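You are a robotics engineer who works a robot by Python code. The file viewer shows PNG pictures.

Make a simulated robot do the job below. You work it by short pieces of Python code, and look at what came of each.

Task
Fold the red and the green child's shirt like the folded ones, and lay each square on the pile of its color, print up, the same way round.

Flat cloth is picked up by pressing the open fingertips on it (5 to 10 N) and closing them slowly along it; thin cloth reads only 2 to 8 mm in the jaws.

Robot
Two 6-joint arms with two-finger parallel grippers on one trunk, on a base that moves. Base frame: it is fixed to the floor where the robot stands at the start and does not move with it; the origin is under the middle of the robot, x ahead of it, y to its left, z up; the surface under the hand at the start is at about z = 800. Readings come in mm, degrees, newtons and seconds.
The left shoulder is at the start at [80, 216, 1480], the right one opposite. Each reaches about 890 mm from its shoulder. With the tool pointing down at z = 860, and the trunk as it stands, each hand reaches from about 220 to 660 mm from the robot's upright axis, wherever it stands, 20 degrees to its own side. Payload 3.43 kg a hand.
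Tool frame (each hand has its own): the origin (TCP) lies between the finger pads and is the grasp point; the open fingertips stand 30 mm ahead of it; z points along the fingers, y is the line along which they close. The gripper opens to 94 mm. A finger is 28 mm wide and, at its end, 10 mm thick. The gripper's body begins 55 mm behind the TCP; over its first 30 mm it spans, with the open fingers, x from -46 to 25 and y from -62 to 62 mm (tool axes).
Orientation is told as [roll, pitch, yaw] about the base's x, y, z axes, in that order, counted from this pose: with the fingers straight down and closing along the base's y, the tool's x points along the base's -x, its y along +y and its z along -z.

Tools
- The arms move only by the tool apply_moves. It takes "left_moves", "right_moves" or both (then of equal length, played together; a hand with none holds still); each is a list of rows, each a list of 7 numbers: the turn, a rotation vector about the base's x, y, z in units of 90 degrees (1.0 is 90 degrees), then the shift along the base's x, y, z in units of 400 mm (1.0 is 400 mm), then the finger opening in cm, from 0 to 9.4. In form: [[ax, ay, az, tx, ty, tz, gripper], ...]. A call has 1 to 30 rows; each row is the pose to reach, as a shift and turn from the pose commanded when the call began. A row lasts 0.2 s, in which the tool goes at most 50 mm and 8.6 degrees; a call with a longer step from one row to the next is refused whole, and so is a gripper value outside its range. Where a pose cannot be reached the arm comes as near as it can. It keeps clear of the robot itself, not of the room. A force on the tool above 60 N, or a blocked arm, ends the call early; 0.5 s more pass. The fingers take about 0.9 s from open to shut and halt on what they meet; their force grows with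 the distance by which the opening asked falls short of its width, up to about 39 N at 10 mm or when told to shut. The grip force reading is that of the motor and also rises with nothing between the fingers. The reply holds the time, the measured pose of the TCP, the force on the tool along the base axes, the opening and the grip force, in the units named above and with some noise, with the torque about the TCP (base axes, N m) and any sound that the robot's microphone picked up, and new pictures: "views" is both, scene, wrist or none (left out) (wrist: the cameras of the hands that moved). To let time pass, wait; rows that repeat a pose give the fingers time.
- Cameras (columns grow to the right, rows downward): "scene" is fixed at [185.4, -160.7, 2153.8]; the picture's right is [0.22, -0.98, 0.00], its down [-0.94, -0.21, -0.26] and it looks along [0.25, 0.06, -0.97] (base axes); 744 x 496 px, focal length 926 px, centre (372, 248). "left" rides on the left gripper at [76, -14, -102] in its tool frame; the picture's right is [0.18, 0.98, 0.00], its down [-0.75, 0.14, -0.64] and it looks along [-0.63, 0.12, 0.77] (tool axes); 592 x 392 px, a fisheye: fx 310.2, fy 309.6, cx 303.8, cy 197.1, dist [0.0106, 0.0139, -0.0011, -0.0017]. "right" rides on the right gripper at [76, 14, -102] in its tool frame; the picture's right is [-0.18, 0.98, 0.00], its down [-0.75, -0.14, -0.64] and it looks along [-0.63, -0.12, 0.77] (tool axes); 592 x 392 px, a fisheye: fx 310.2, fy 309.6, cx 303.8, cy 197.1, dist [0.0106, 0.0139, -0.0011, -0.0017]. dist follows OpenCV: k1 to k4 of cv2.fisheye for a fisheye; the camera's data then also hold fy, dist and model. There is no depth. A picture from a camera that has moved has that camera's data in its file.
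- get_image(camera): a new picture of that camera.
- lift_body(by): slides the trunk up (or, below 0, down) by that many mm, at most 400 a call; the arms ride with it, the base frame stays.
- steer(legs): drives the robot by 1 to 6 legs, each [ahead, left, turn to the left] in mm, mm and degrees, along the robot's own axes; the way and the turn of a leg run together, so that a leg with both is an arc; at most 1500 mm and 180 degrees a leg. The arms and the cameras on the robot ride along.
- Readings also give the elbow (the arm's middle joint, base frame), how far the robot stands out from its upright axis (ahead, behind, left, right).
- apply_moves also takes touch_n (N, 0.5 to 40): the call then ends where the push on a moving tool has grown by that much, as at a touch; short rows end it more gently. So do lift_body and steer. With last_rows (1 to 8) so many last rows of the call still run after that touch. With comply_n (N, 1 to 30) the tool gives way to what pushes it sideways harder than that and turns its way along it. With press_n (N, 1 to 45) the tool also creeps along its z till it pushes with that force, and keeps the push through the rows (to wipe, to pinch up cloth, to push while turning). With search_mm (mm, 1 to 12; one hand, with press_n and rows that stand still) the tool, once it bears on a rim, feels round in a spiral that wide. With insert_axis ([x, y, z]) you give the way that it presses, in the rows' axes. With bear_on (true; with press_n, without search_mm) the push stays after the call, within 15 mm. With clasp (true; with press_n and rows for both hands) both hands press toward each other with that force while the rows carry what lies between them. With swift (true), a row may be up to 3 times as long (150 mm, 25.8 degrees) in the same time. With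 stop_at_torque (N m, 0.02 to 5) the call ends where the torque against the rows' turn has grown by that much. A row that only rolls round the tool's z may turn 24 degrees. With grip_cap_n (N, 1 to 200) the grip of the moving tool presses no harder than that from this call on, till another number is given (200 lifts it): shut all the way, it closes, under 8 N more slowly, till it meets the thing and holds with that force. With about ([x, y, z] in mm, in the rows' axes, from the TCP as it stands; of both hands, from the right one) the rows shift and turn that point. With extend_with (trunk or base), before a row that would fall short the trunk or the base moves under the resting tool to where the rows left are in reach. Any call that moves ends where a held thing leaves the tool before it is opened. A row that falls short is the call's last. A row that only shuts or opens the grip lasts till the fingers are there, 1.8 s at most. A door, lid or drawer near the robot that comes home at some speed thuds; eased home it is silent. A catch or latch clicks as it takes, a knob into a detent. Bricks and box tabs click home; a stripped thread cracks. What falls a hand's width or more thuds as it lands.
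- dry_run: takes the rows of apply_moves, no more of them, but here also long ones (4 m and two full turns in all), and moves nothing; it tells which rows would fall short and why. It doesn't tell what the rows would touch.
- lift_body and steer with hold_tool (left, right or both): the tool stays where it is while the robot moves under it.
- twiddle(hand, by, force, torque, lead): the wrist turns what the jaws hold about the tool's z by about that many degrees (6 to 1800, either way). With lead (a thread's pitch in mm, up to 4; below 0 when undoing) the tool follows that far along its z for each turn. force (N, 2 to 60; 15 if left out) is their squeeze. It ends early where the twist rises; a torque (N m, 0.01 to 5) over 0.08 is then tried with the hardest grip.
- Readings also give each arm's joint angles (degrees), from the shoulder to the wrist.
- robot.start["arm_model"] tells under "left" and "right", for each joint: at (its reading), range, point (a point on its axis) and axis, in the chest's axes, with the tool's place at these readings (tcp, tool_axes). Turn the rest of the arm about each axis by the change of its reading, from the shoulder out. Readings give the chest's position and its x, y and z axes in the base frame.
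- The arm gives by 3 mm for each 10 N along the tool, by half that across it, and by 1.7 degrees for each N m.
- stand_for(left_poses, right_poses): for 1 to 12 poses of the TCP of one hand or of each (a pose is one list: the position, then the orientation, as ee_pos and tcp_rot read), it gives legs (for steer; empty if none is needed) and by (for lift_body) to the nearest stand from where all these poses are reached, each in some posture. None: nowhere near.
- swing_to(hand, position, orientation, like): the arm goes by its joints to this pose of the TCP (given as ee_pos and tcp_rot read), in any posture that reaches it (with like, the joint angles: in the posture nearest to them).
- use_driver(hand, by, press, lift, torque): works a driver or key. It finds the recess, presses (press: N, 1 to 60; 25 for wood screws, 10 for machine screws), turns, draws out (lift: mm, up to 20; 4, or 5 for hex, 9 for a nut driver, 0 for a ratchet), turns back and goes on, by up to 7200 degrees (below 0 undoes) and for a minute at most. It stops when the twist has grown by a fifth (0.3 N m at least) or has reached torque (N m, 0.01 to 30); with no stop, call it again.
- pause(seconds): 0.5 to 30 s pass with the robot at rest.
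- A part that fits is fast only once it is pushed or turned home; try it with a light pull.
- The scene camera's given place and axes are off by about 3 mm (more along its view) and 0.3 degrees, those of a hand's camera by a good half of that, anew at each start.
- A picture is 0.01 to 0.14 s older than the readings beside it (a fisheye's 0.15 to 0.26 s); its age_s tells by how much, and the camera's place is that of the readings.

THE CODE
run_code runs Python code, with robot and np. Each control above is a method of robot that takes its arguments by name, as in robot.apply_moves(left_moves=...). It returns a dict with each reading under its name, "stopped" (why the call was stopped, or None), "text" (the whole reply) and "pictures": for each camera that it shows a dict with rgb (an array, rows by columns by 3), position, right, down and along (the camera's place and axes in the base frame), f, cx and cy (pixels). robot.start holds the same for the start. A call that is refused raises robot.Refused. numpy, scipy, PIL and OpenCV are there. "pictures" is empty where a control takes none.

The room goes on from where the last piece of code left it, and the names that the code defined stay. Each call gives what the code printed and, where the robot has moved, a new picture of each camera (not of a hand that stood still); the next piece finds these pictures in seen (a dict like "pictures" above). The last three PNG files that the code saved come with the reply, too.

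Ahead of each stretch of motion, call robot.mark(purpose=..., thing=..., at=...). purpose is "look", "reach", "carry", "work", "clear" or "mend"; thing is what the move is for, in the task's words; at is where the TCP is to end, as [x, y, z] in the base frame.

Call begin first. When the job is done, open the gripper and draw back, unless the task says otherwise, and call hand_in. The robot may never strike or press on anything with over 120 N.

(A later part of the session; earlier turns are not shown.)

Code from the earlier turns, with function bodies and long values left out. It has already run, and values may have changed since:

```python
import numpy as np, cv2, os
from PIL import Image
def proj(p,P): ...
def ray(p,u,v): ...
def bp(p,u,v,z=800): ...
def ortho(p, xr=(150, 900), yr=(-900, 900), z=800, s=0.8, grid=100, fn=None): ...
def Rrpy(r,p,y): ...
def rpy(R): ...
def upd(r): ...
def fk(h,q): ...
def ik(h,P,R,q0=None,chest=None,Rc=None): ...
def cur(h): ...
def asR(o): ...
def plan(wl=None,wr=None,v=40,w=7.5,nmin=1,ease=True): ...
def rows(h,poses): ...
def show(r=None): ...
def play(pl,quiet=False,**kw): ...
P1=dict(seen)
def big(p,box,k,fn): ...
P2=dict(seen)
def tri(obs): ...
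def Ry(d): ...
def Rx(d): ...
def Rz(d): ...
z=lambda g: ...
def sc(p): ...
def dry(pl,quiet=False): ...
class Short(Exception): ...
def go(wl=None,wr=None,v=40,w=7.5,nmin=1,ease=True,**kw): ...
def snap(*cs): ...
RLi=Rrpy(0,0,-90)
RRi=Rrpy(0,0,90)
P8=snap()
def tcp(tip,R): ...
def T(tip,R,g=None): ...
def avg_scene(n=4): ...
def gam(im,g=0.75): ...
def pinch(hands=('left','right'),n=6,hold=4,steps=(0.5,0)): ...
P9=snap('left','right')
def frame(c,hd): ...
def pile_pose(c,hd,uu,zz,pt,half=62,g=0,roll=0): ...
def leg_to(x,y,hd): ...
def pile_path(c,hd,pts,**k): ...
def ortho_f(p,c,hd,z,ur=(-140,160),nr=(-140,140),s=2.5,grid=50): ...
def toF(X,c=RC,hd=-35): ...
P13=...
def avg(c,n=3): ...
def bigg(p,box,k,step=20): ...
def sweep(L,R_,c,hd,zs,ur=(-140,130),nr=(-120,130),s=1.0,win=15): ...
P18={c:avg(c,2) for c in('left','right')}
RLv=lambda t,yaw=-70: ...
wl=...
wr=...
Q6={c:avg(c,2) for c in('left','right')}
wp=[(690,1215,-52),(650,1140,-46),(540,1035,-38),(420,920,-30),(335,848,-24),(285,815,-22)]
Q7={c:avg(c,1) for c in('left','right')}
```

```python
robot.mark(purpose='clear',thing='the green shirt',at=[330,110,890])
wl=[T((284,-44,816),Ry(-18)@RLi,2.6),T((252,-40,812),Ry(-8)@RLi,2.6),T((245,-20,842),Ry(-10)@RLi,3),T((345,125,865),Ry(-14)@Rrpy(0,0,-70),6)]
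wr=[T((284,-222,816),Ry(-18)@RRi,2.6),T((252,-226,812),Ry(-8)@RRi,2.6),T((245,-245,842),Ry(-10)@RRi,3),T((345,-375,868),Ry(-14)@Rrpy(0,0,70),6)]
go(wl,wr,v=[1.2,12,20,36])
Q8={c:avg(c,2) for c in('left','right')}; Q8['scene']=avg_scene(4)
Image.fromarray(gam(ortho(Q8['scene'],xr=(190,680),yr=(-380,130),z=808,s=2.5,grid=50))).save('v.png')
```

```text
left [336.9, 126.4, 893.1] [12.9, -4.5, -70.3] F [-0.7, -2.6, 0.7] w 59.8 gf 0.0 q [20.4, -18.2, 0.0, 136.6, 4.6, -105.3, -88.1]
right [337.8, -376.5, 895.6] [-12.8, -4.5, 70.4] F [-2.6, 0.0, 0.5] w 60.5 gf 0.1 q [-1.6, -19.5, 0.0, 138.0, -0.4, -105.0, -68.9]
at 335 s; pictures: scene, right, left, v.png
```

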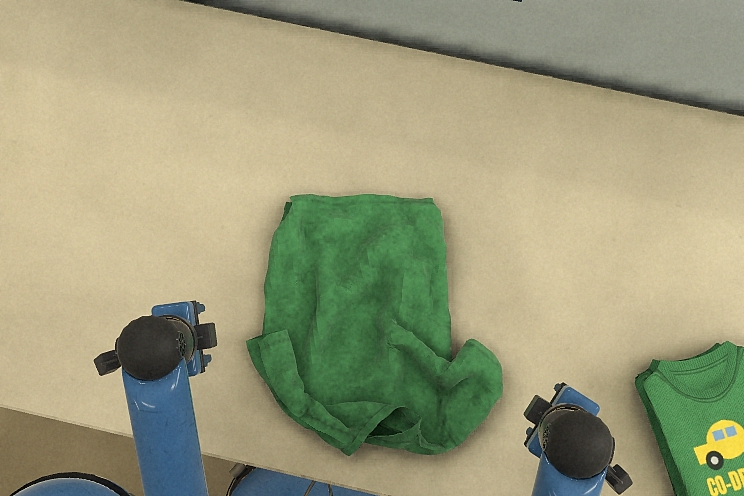

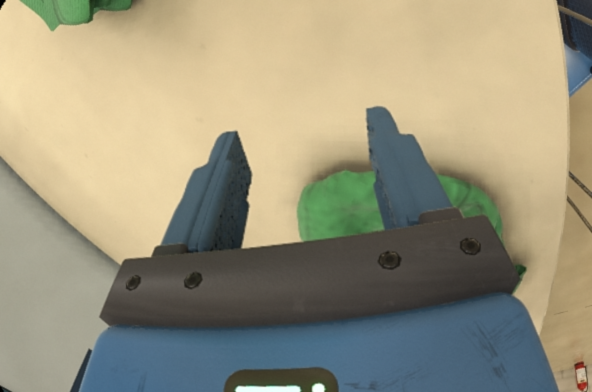

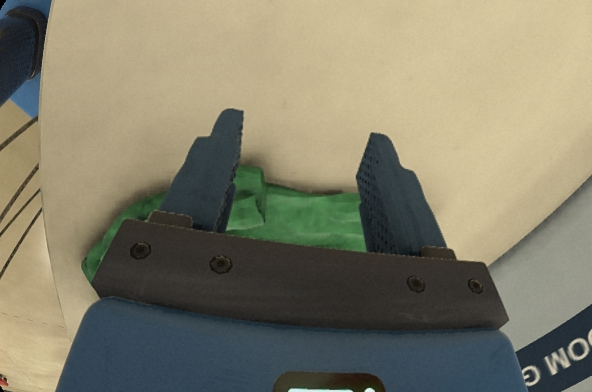

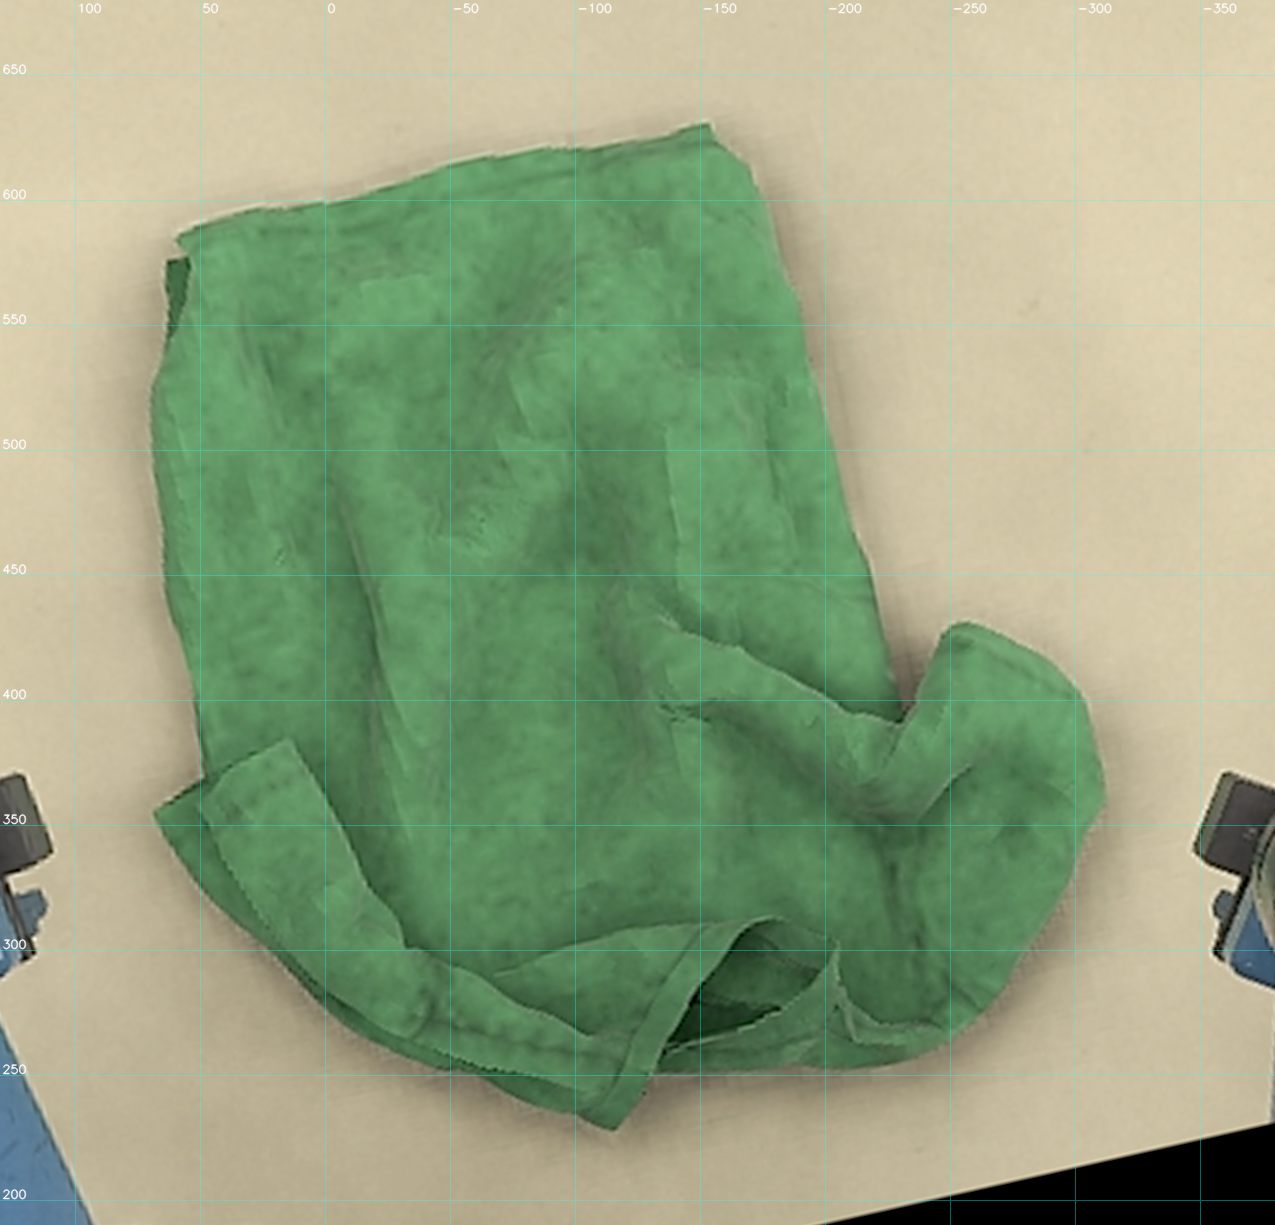

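```python
robot.mark(purpose='reach',thing='the green shirt (sleeve ends)',at=[358,30,842])
go([((352,80,890),Ry(-10)@Rrpy(0,0,-20),6),((345,25,885),Ry(-7)@Rrpy(0,0,25),6)],[((360,-340,890),Ry(-10)@Rrpy(0,0,35),6),((378,-292,885),Ry(-6)@Rrpy(0,0,0),6)],v=25)
Q9={c:avg(c,2) for c in('left','right')}
Image.fromarray(np.hstack([bigg(Q9['left'],(150,0,450,250),3),bigg(Q9['right'],(150,0,450,250),3)])).save('v.png')
a=ortho(Q9['left'],xr=(260,460),yr=(-70,130),z=815,s=4,grid=20); b=ortho(Q9['right'],xr=(280,480),yr=(-380,-180),z=815,s=4,grid=20)
Image.fromarray(gam(np.hstack([a,b]))).save('v2.png')
```

```text
left [344.9, 24.9, 884.6] [-3.0, -6.1, 25.1] F [-0.5, -1.7, 0.3] w 59.8 gf 0.1 q [-5.7, -15.0, 0.0, 133.3, -0.6, -111.5, 30.8]
right [377.5, -291.5, 885.4] [-0.2, -5.8, 0.2] F [-0.7, -2.9, 0.7] w 60.5 gf 0.2 q [-18.3, -6.3, 0.0, 125.7, -2.1, -114.0, 16.7]
at 339 s; pictures: scene, right, left, v.png, v2.png
```

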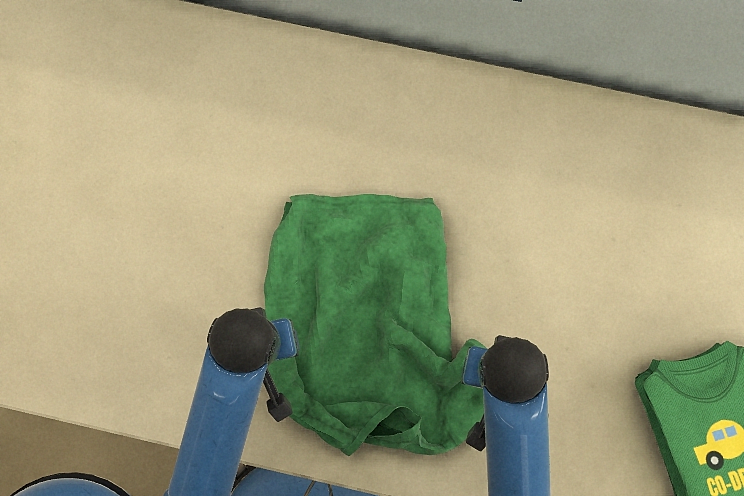

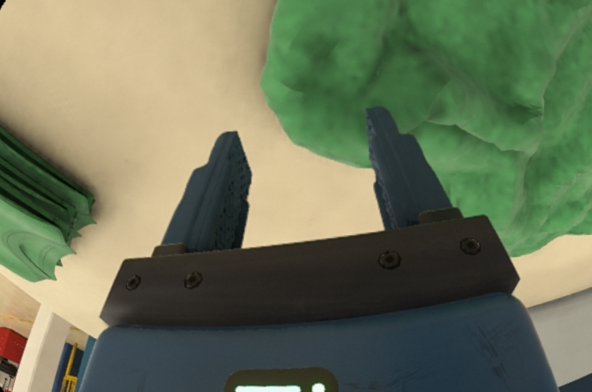

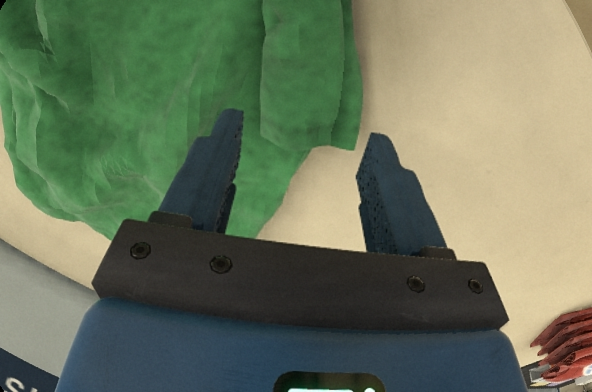

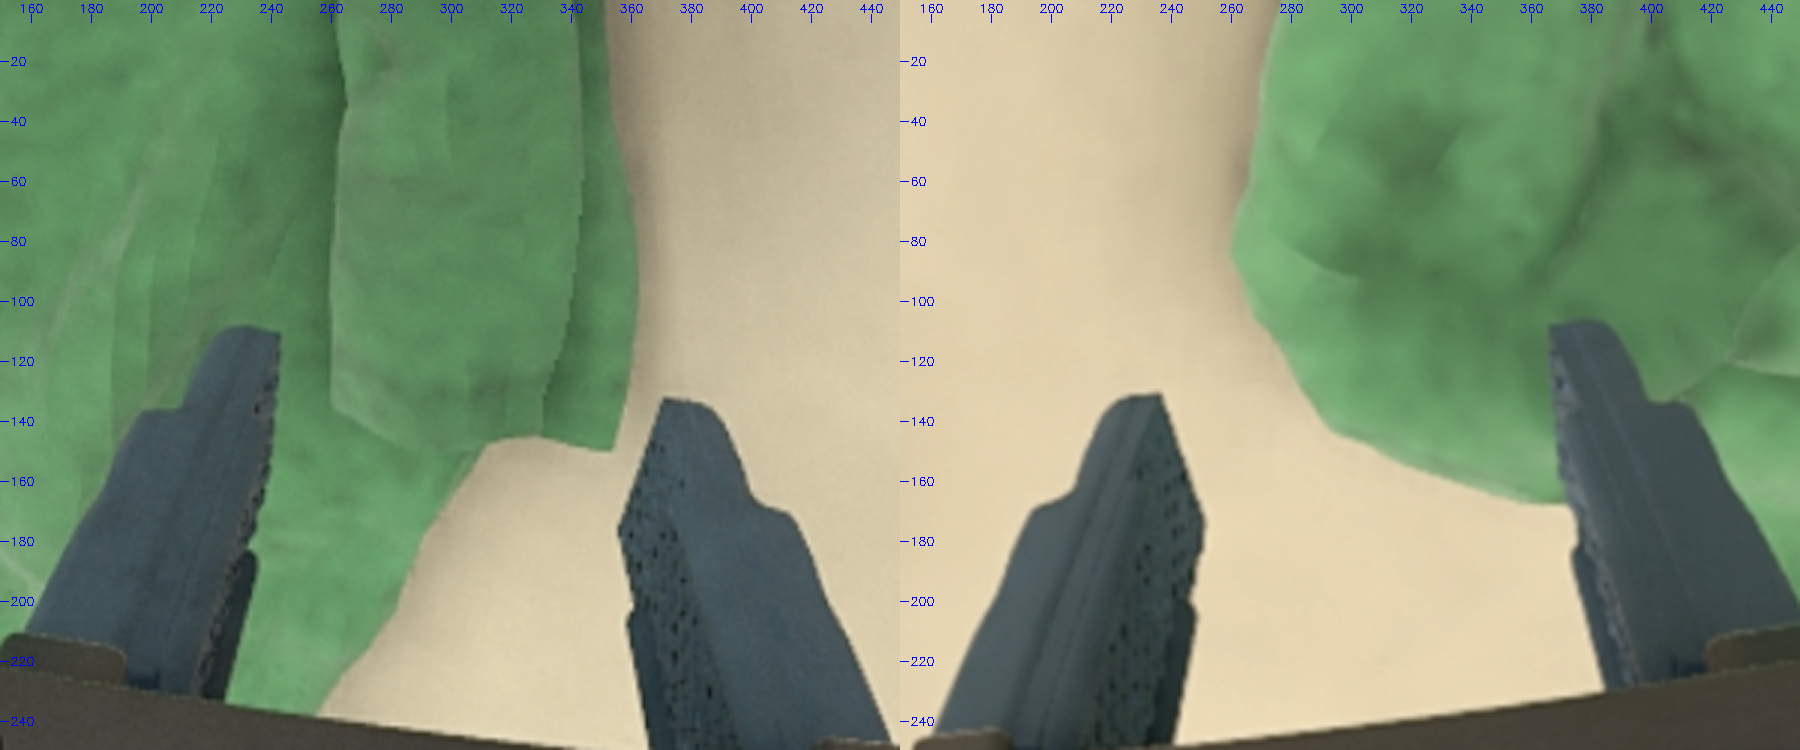

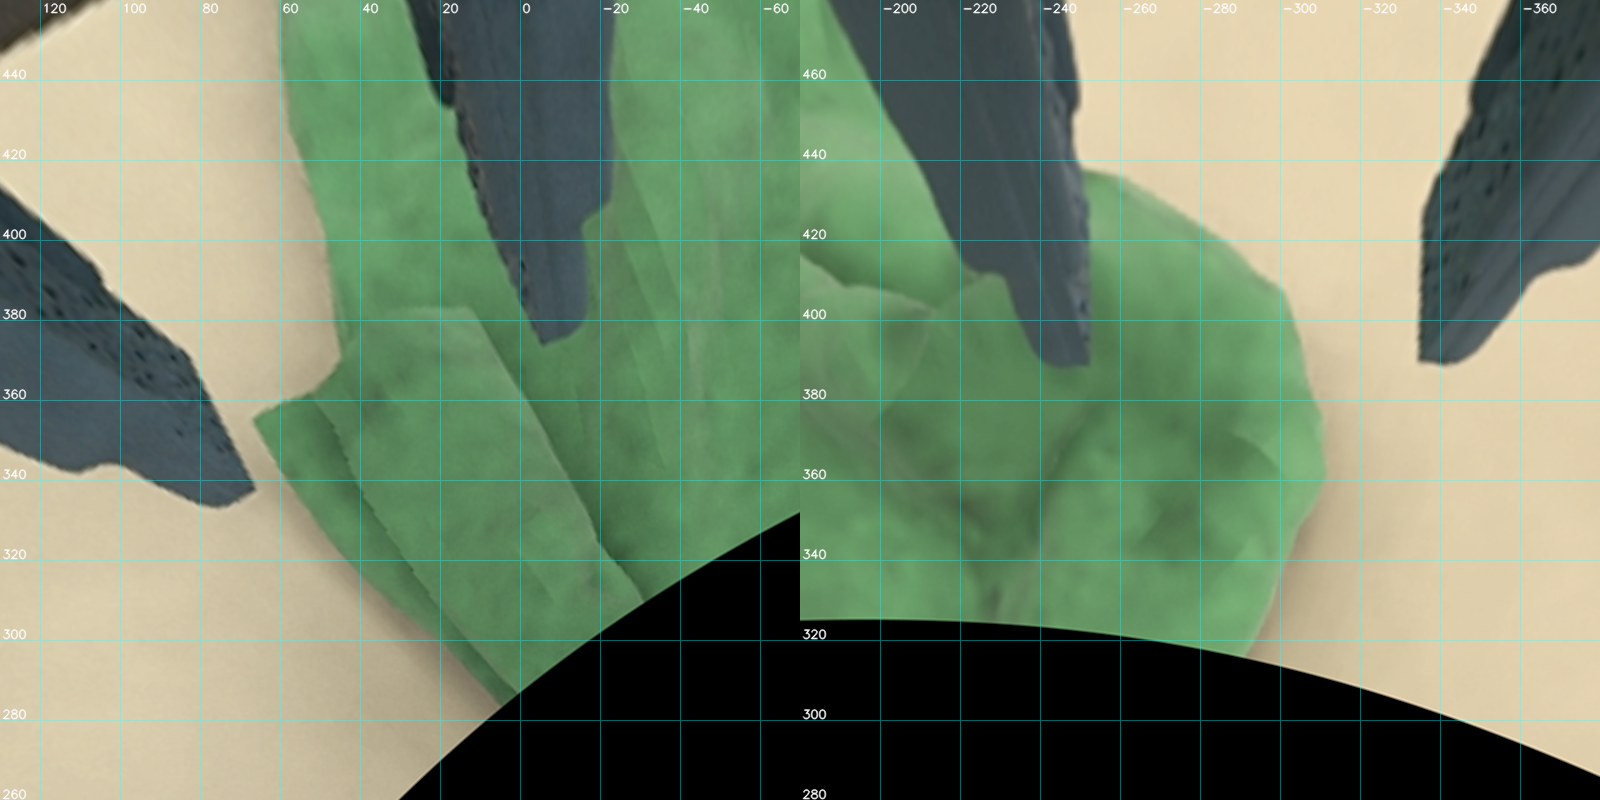

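```python
go([((347,47,862),(0,0,33),3.0),((347,50,836),(0,0,33),3.0)],[((386,-296,862),(0,0,8),3.4),((388,-296,836),(0,0,10),3.4)],v=[18,12])
pinch(n=5,steps=(0,))
Q9={c:avg(c,1) for c in('left','right')}
Image.fromarray(np.hstack([bigg(Q9['left'],(150,0,450,250),3),bigg(Q9['right'],(150,0,450,250),3)])).save('v.png')
```

```text
left [346.8, 49.9, 836.7] [-0.2, -0.2, 33.0] F [-0.8, -1.3, 3.4] w 29.8 gf 0.1 q [0.3, -13.4, 0.0, 123.3, 0.0, -109.5, 33.2]
right [387.8, -296.3, 835.7] [0.0, -0.1, 9.8] F [-2.3, 1.5, 3.4] w 34.6 gf 0.2 q [-15.7, -4.5, 0.0, 114.7, 0.0, -110.1, 5.5]
left [347.2, 49.8, 835.9] [-0.2, 0.1, 33.0] F [-0.9, -1.5, 6.7] w 3.8 gf 38.4 q [0.5, -13.2, 0.0, 122.9, 0.3, -109.7, 33.1]
right [387.5, -296.5, 834.7] [0.1, -0.2, 9.7] F [-2.2, 1.9, 3.5] w 2.9 gf 38.8 q [-15.7, -4.5, 0.0, 114.6, 0.0, -109.8, 5.5]
dt 1.8
at 343 s; pictures: scene, right, left, v.png
```

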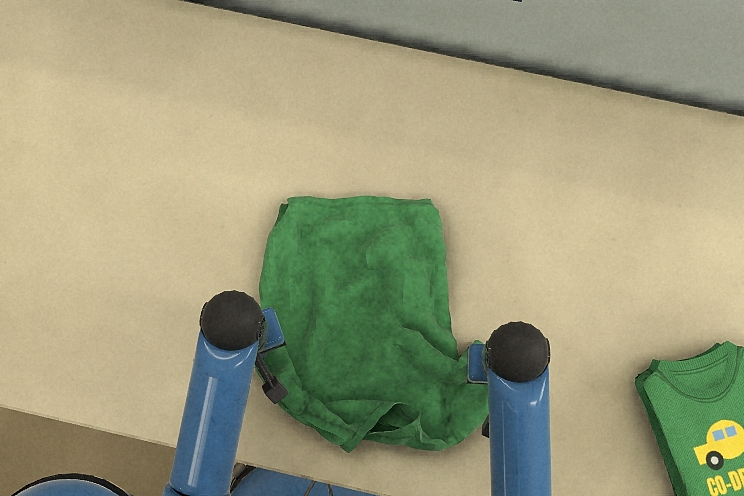

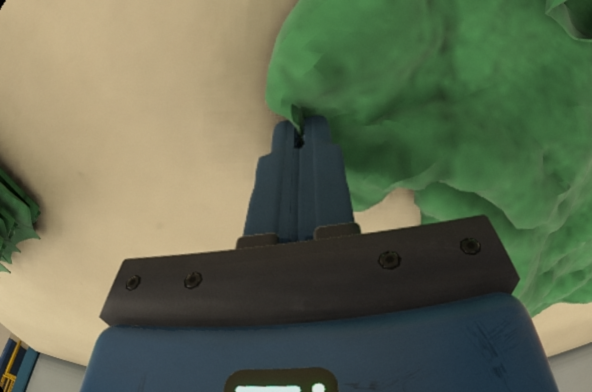

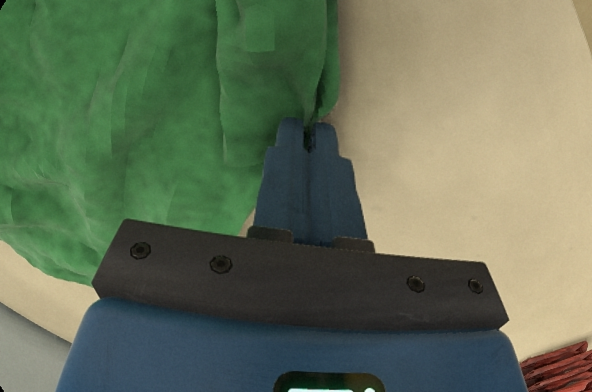

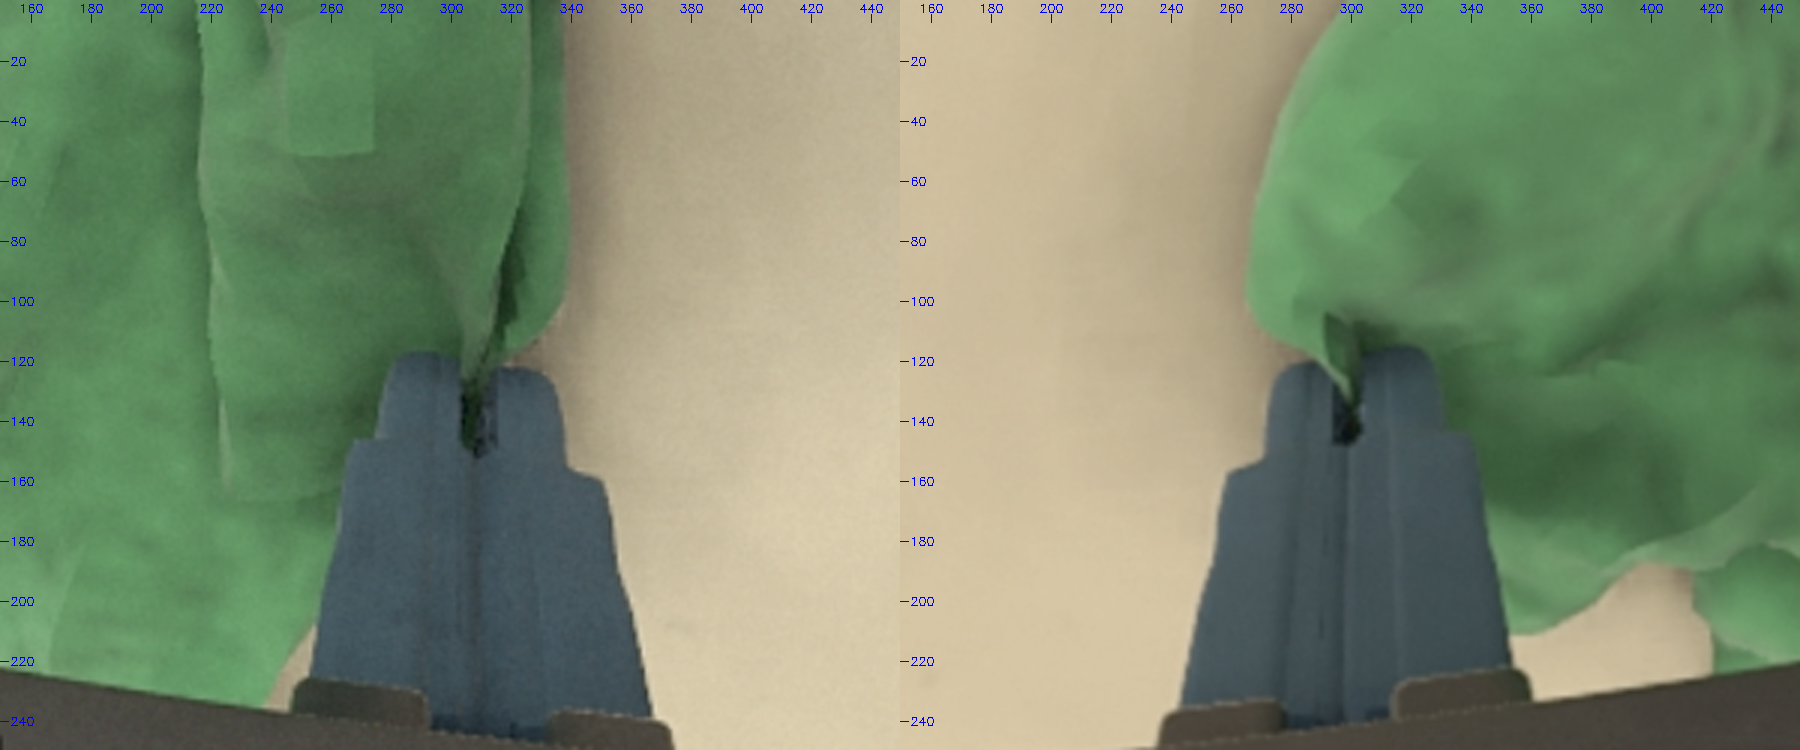

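```python
robot.mark(purpose='work',thing='the green shirt (spread it)',at=[340,115,870])
go([((343,68,860),Ry(-4)@Rrpy(0,0,48),0),((338,118,872),Ry(-6)@Rrpy(0,0,72),0)],[((384,-304,860),Ry(-4)@Rrpy(0,0,-12),0),((372,-322,872),Ry(-6)@Rrpy(0,0,-45),0)],v=16)
Q10={'scene':avg_scene(3)}
Image.fromarray(gam(ortho(Q10['scene'],xr=(190,680),yr=(-400,200),z=812,s=2.3,grid=50))).save('v.png')
```

```text
left [338.0, 117.9, 870.0] [-5.5, -1.9, 72.2] F [0.4, -4.2, 0.8] w 3.8 gf 38.9 q [16.4, -15.1, 0.0, 130.7, 1.6, -109.9, 56.9]
right [372.8, -321.2, 871.4] [4.2, -4.1, -45.1] F [-1.9, 2.5, 0.2] w 2.9 gf 38.8 q [-12.7, -9.2, 0.0, 125.8, -1.3, -110.9, 56.7]
at 346 s; pictures: scene, right, left, v.png
```

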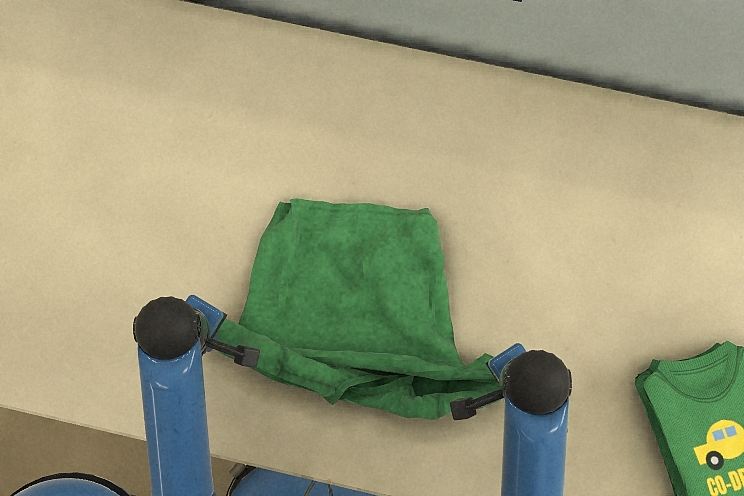

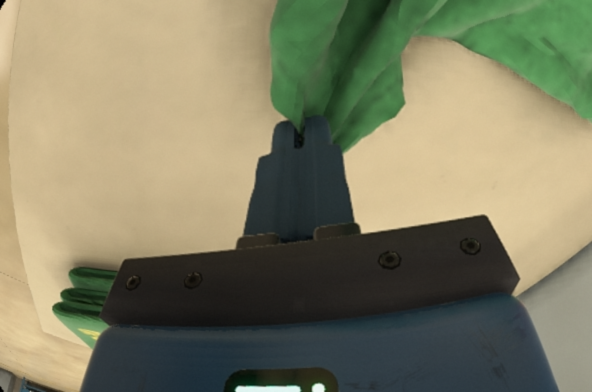

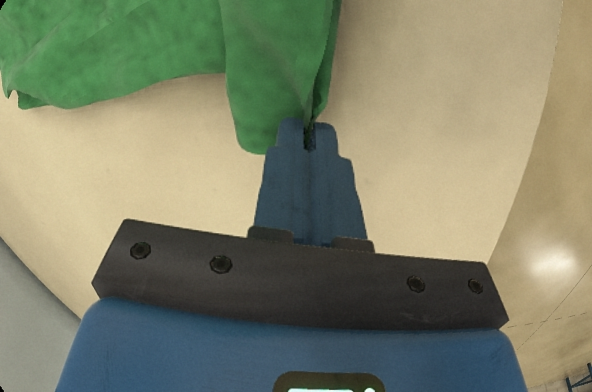

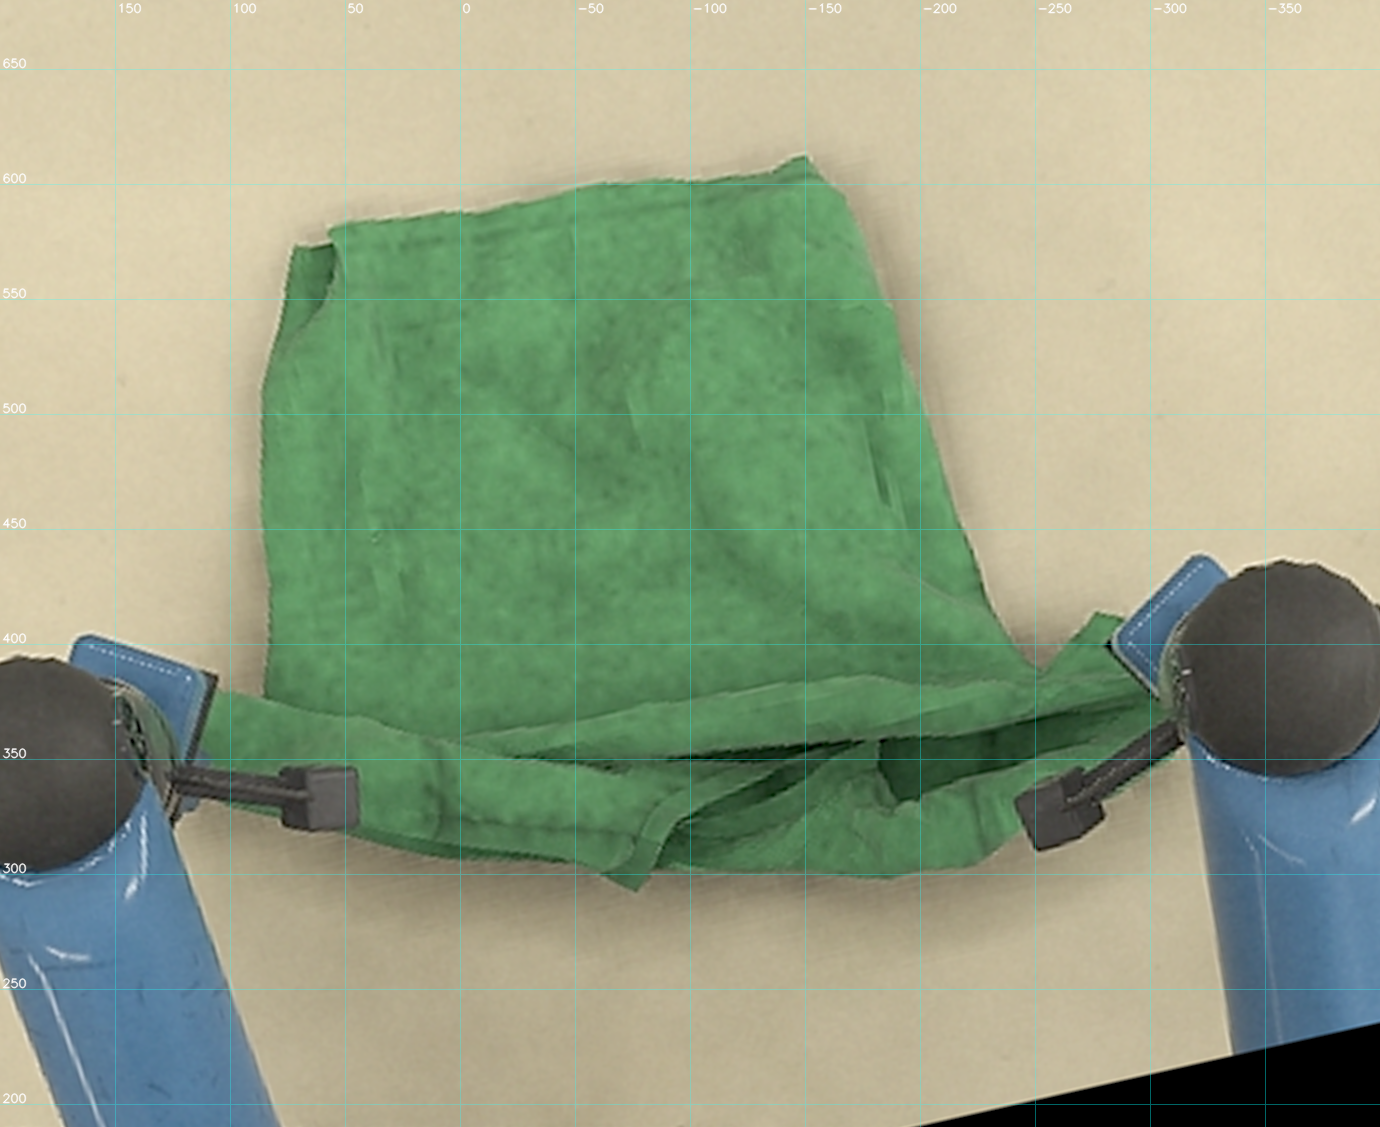

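```python
robot.mark(purpose='work',thing='the green shirt (shake it out)',at=[610,100,1190])
RLo=Rrpy(0,0,85); RRo=Rrpy(0,0,-80)
wl=[T((400,112,905),Ry(-14)@Rrpy(0,0,78),0),T((520,104,1030),Ry(-30)@RLo,0),T((630,100,1170),Ry(-45)@RLo,0)]
wr=[T((420,-323,905),Ry(-14)@Rrpy(0,0,-60),0),T((525,-331,1030),Ry(-30)@RRo,0),T((630,-335,1170),Ry(-45)@RRo,0)]
go(wl,wr,v=[26,36,32])
Q11={c:avg(c,1) for c in('left','right')}; Q11['scene']=avg_scene(1)
Image.fromarray(bigg(Q11['scene'],(130,0,690,260),2.8)).save('v.png')
```

```text
15 rows; left hand would fall short: row 6, 7, 8, 9, 10, 11, 12, 13 (row 6: joint 5 at its end (1 is at the shoulder); short by 13.0 mm and 1.0 degrees; another posture of the arm reaches the last pose; with extend_with the robot looks for a place from which the rows are in reach)
right hand would fall short: row 7, 8, 9, 10, 11, 12 (row 7: joint 5 at its end (1 is at the shoulder); short by 24.0 mm and 3.0 degrees; another posture of the arm reaches the last pose; with extend_with the robot looks for a place from which the rows are in reach)
Traceback (most recent call last):
  File "code92", line 6, in <module>
    go(wl,wr,v=[26,36,32])
    ~~^^^^^^^^^^^^^^^^^^^^
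  File "code21", line 12, in go
    if not dry(pl,True): raise Short()
                         ^^^^^^^^^^^^^
Short
at 346 s; pictures: scene
```

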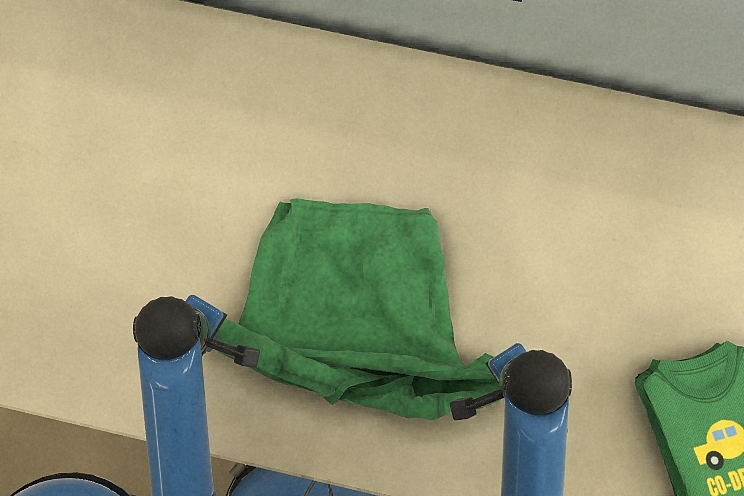

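```python
wl=[T((400,112,905),Ry(-20)@Rrpy(0,0,78),0),T((520,104,1030),Ry(-40)@RLo,0),T((630,100,1170),Ry(-52)@RLo,0)]
wr=[T((420,-323,905),Ry(-20)@Rrpy(0,0,-60),0),T((525,-331,1030),Ry(-40)@RRo,0),T((630,-335,1170),Ry(-52)@RRo,0)]
go(wl,wr,v=[26,36,32])
Q11={c:avg(c,1) for c in('left','right')}; Q11['scene']=avg_scene(1)
Image.fromarray(bigg(Q11['scene'],(130,0,690,260),2.8)).save('v.png')
```

```text
left [607.0, 99.9, 1188.5] [-51.9, -4.0, 86.7] F [-1.4, -3.2, -0.3] w 3.5 gf 38.8 q [8.2, 29.9, 0.0, 128.1, 6.4, -106.2, 81.9]
right [606.9, -334.8, 1188.6] [51.4, -8.1, -83.9] F [-2.5, 1.7, 0.0] w 2.6 gf 39.6 q [-7.6, 30.3, 0.0, 127.5, -6.1, -106.0, 82.7]
at 351 s; pictures: scene, right, left, v.png
```

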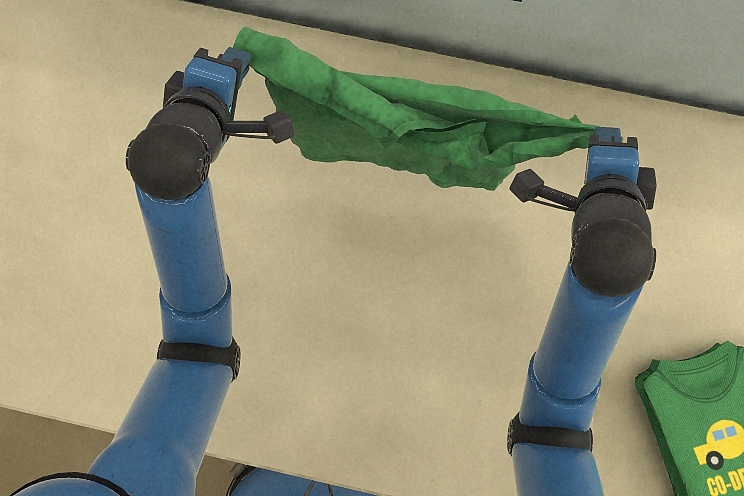

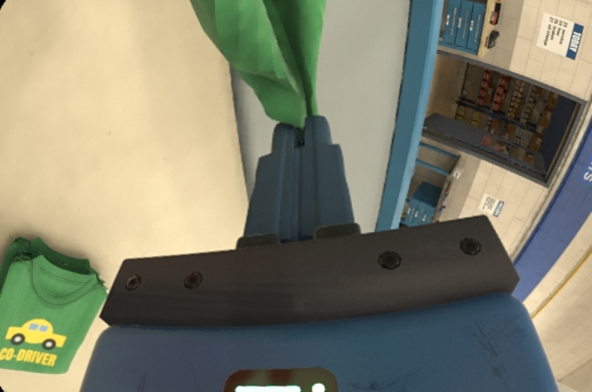

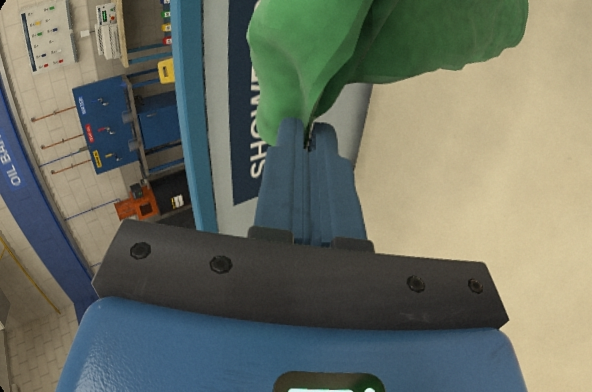

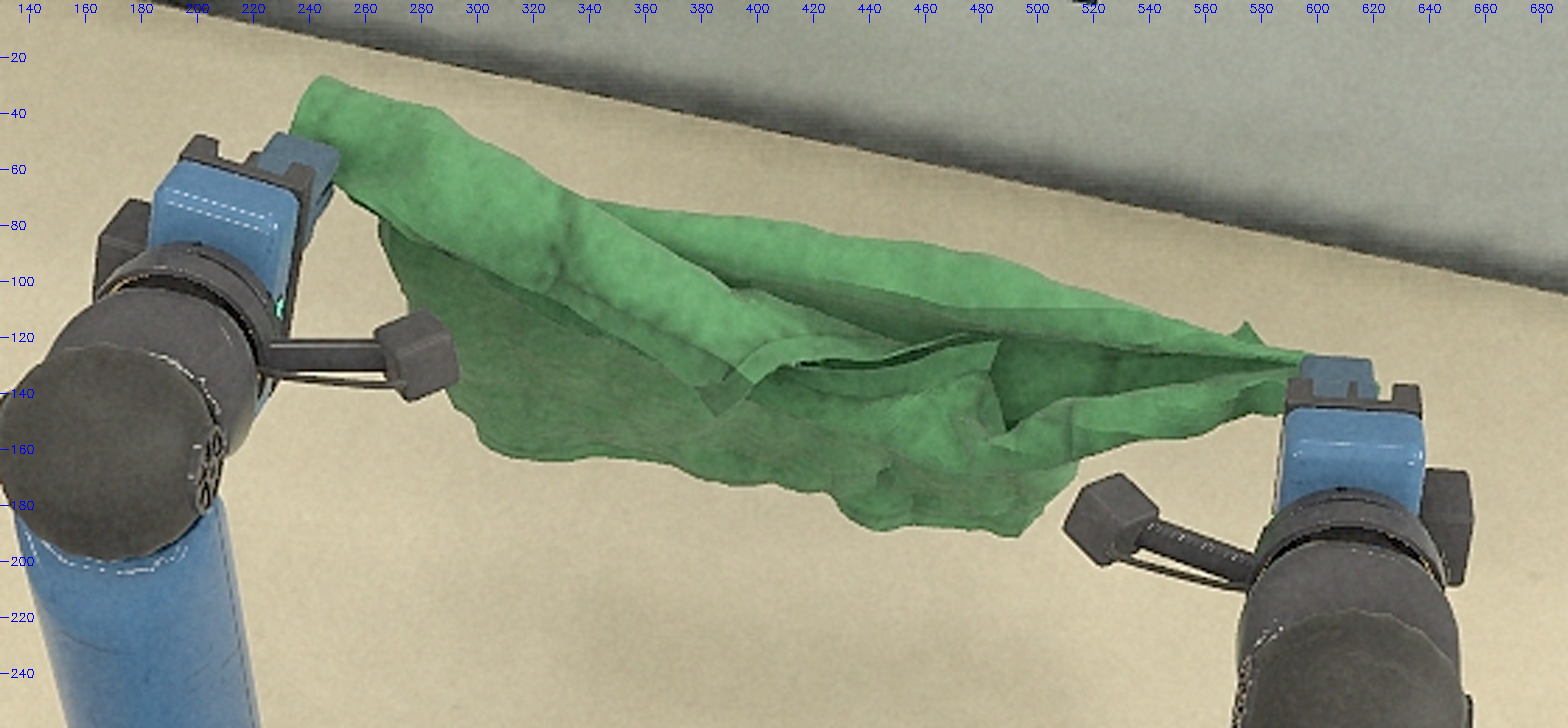

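```python
robot.mark(purpose='work',thing='the green shirt (lay it print down)',at=[335,90,842])
wp=[(665,1110,-47),(610,1035,-40),(500,925,-28),(415,845,-17),(345,815,-8)]
go([T((x,92,zz),Ry(pt)@RLo,0) for x,zz,pt in wp],[T((x,-343,zz),Ry(pt)@RRo,0) for x,zz,pt in wp],v=[26,28,30,26,20])
Q12={'scene':avg_scene(3)}
Image.fromarray(gam(ortho(Q12['scene'],xr=(190,680),yr=(-420,180),z=810,s=2.3,grid=50))).save('v.png')
```

```text
left [339.8, 92.1, 845.2] [-8.3, -0.9, 85.1] F [-0.5, -3.9, 1.5] w 3.5 gf 39.3 q [10.6, -18.5, 0.0, 128.4, 1.3, -101.7, 75.3]
right [339.9, -343.6, 844.3] [8.0, -1.3, -80.1] F [1.0, 1.3, 2.2] w 2.6 gf 38.9 q [-9.3, -18.0, 0.0, 127.9, -1.1, -101.9, 88.6]
at 358 s; pictures: scene, right, left, v.png
```

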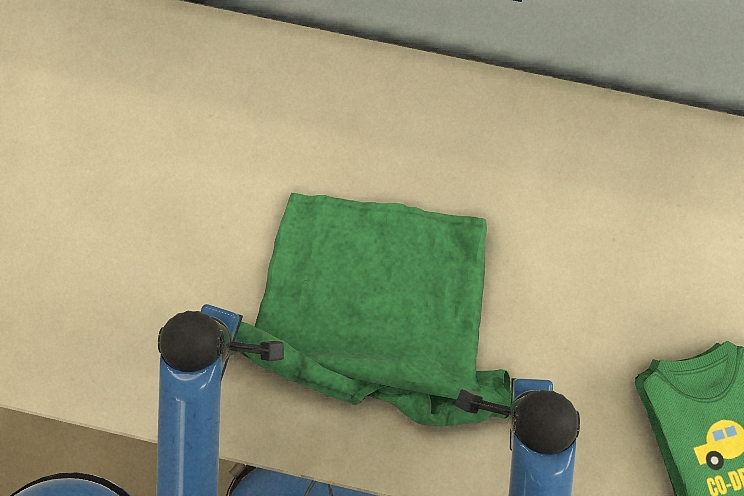

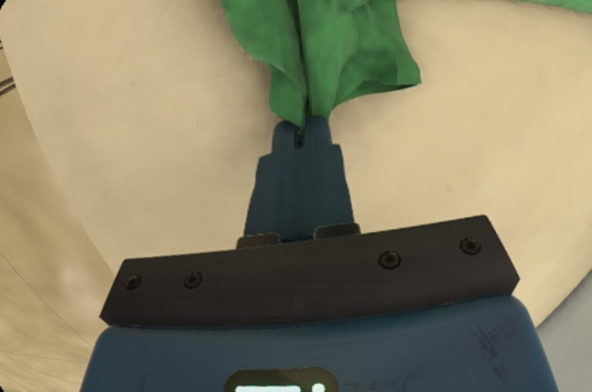

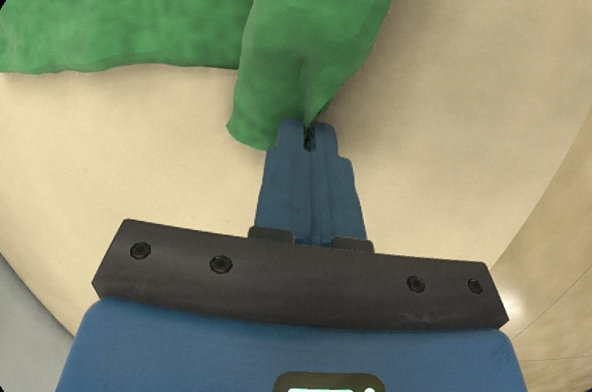

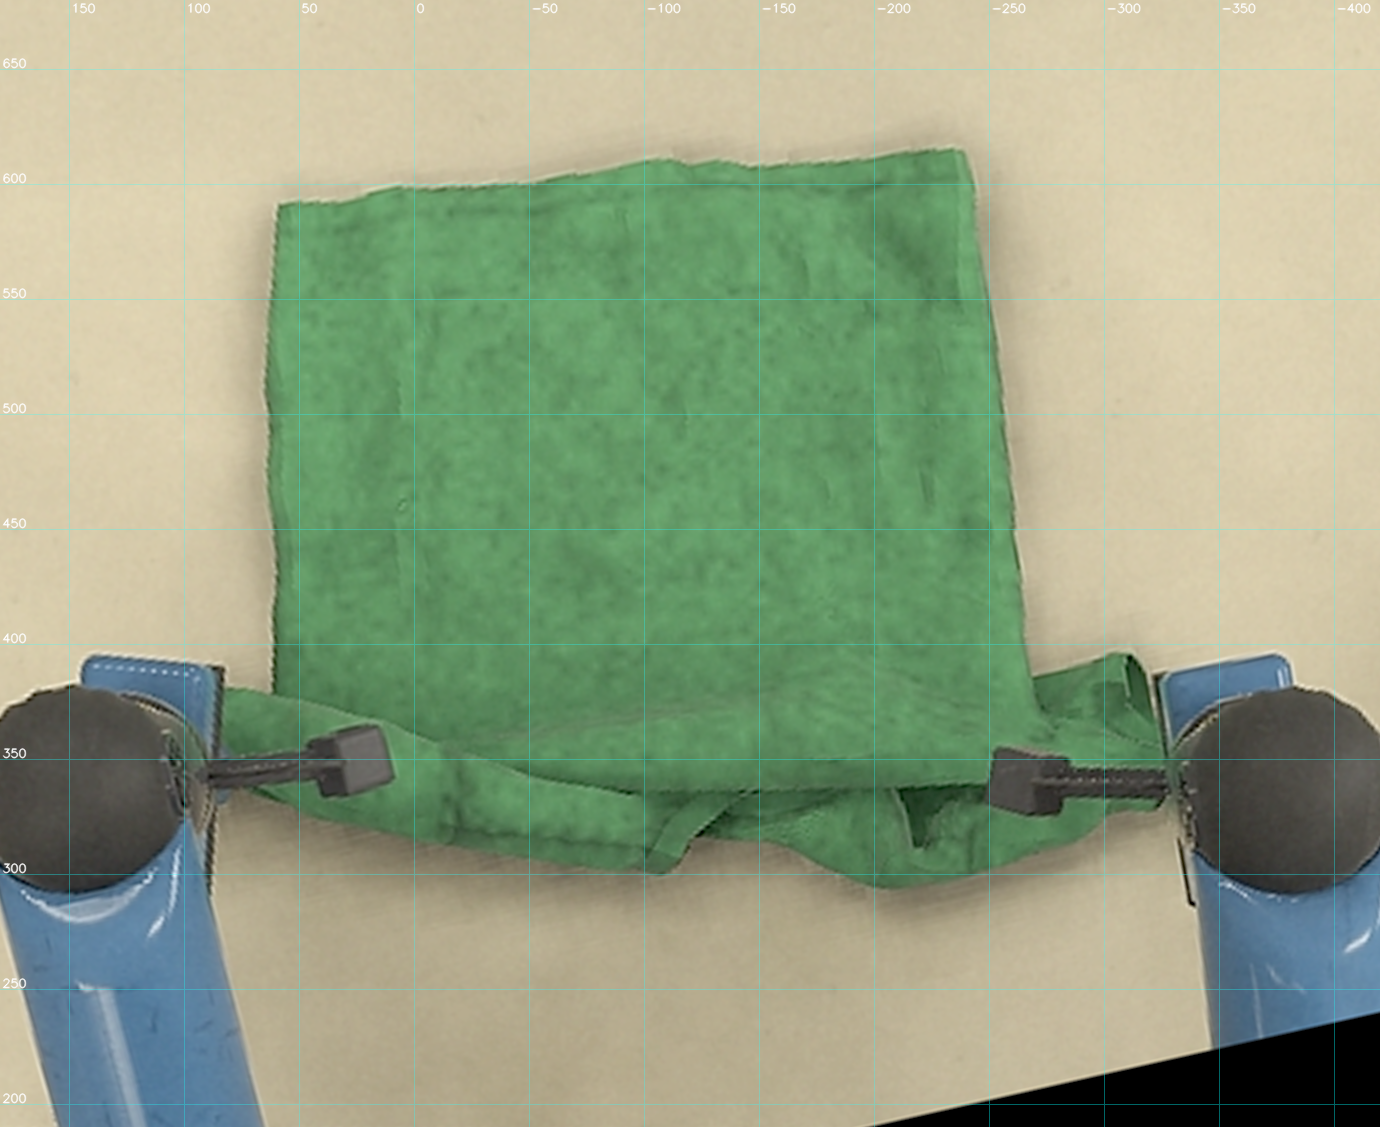

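```python
ims=[ortho(p,xr=(-1300,200),yr=(-1100,900),z=0,s=0.36,grid=200) for p in (P1['left'],P1['right'],P2['right'],P9['right'])]
Image.fromarray(np.vstack([np.hstack(ims[:2]),np.hstack(ims[2:])])).save('v.png')
ims=[ortho(p,xr=(-1300,200),yr=(-1100,900),z=0,s=0.36,grid=200) for p in (P8['left'],P8['right'],P13['left'],P18['left'])]
Image.fromarray(np.vstack([np.hstack(ims[:2]),np.hstack(ims[2:])])).save('v2.png')
```

```text
at 358 s; pictures: v.png, v2.png
```

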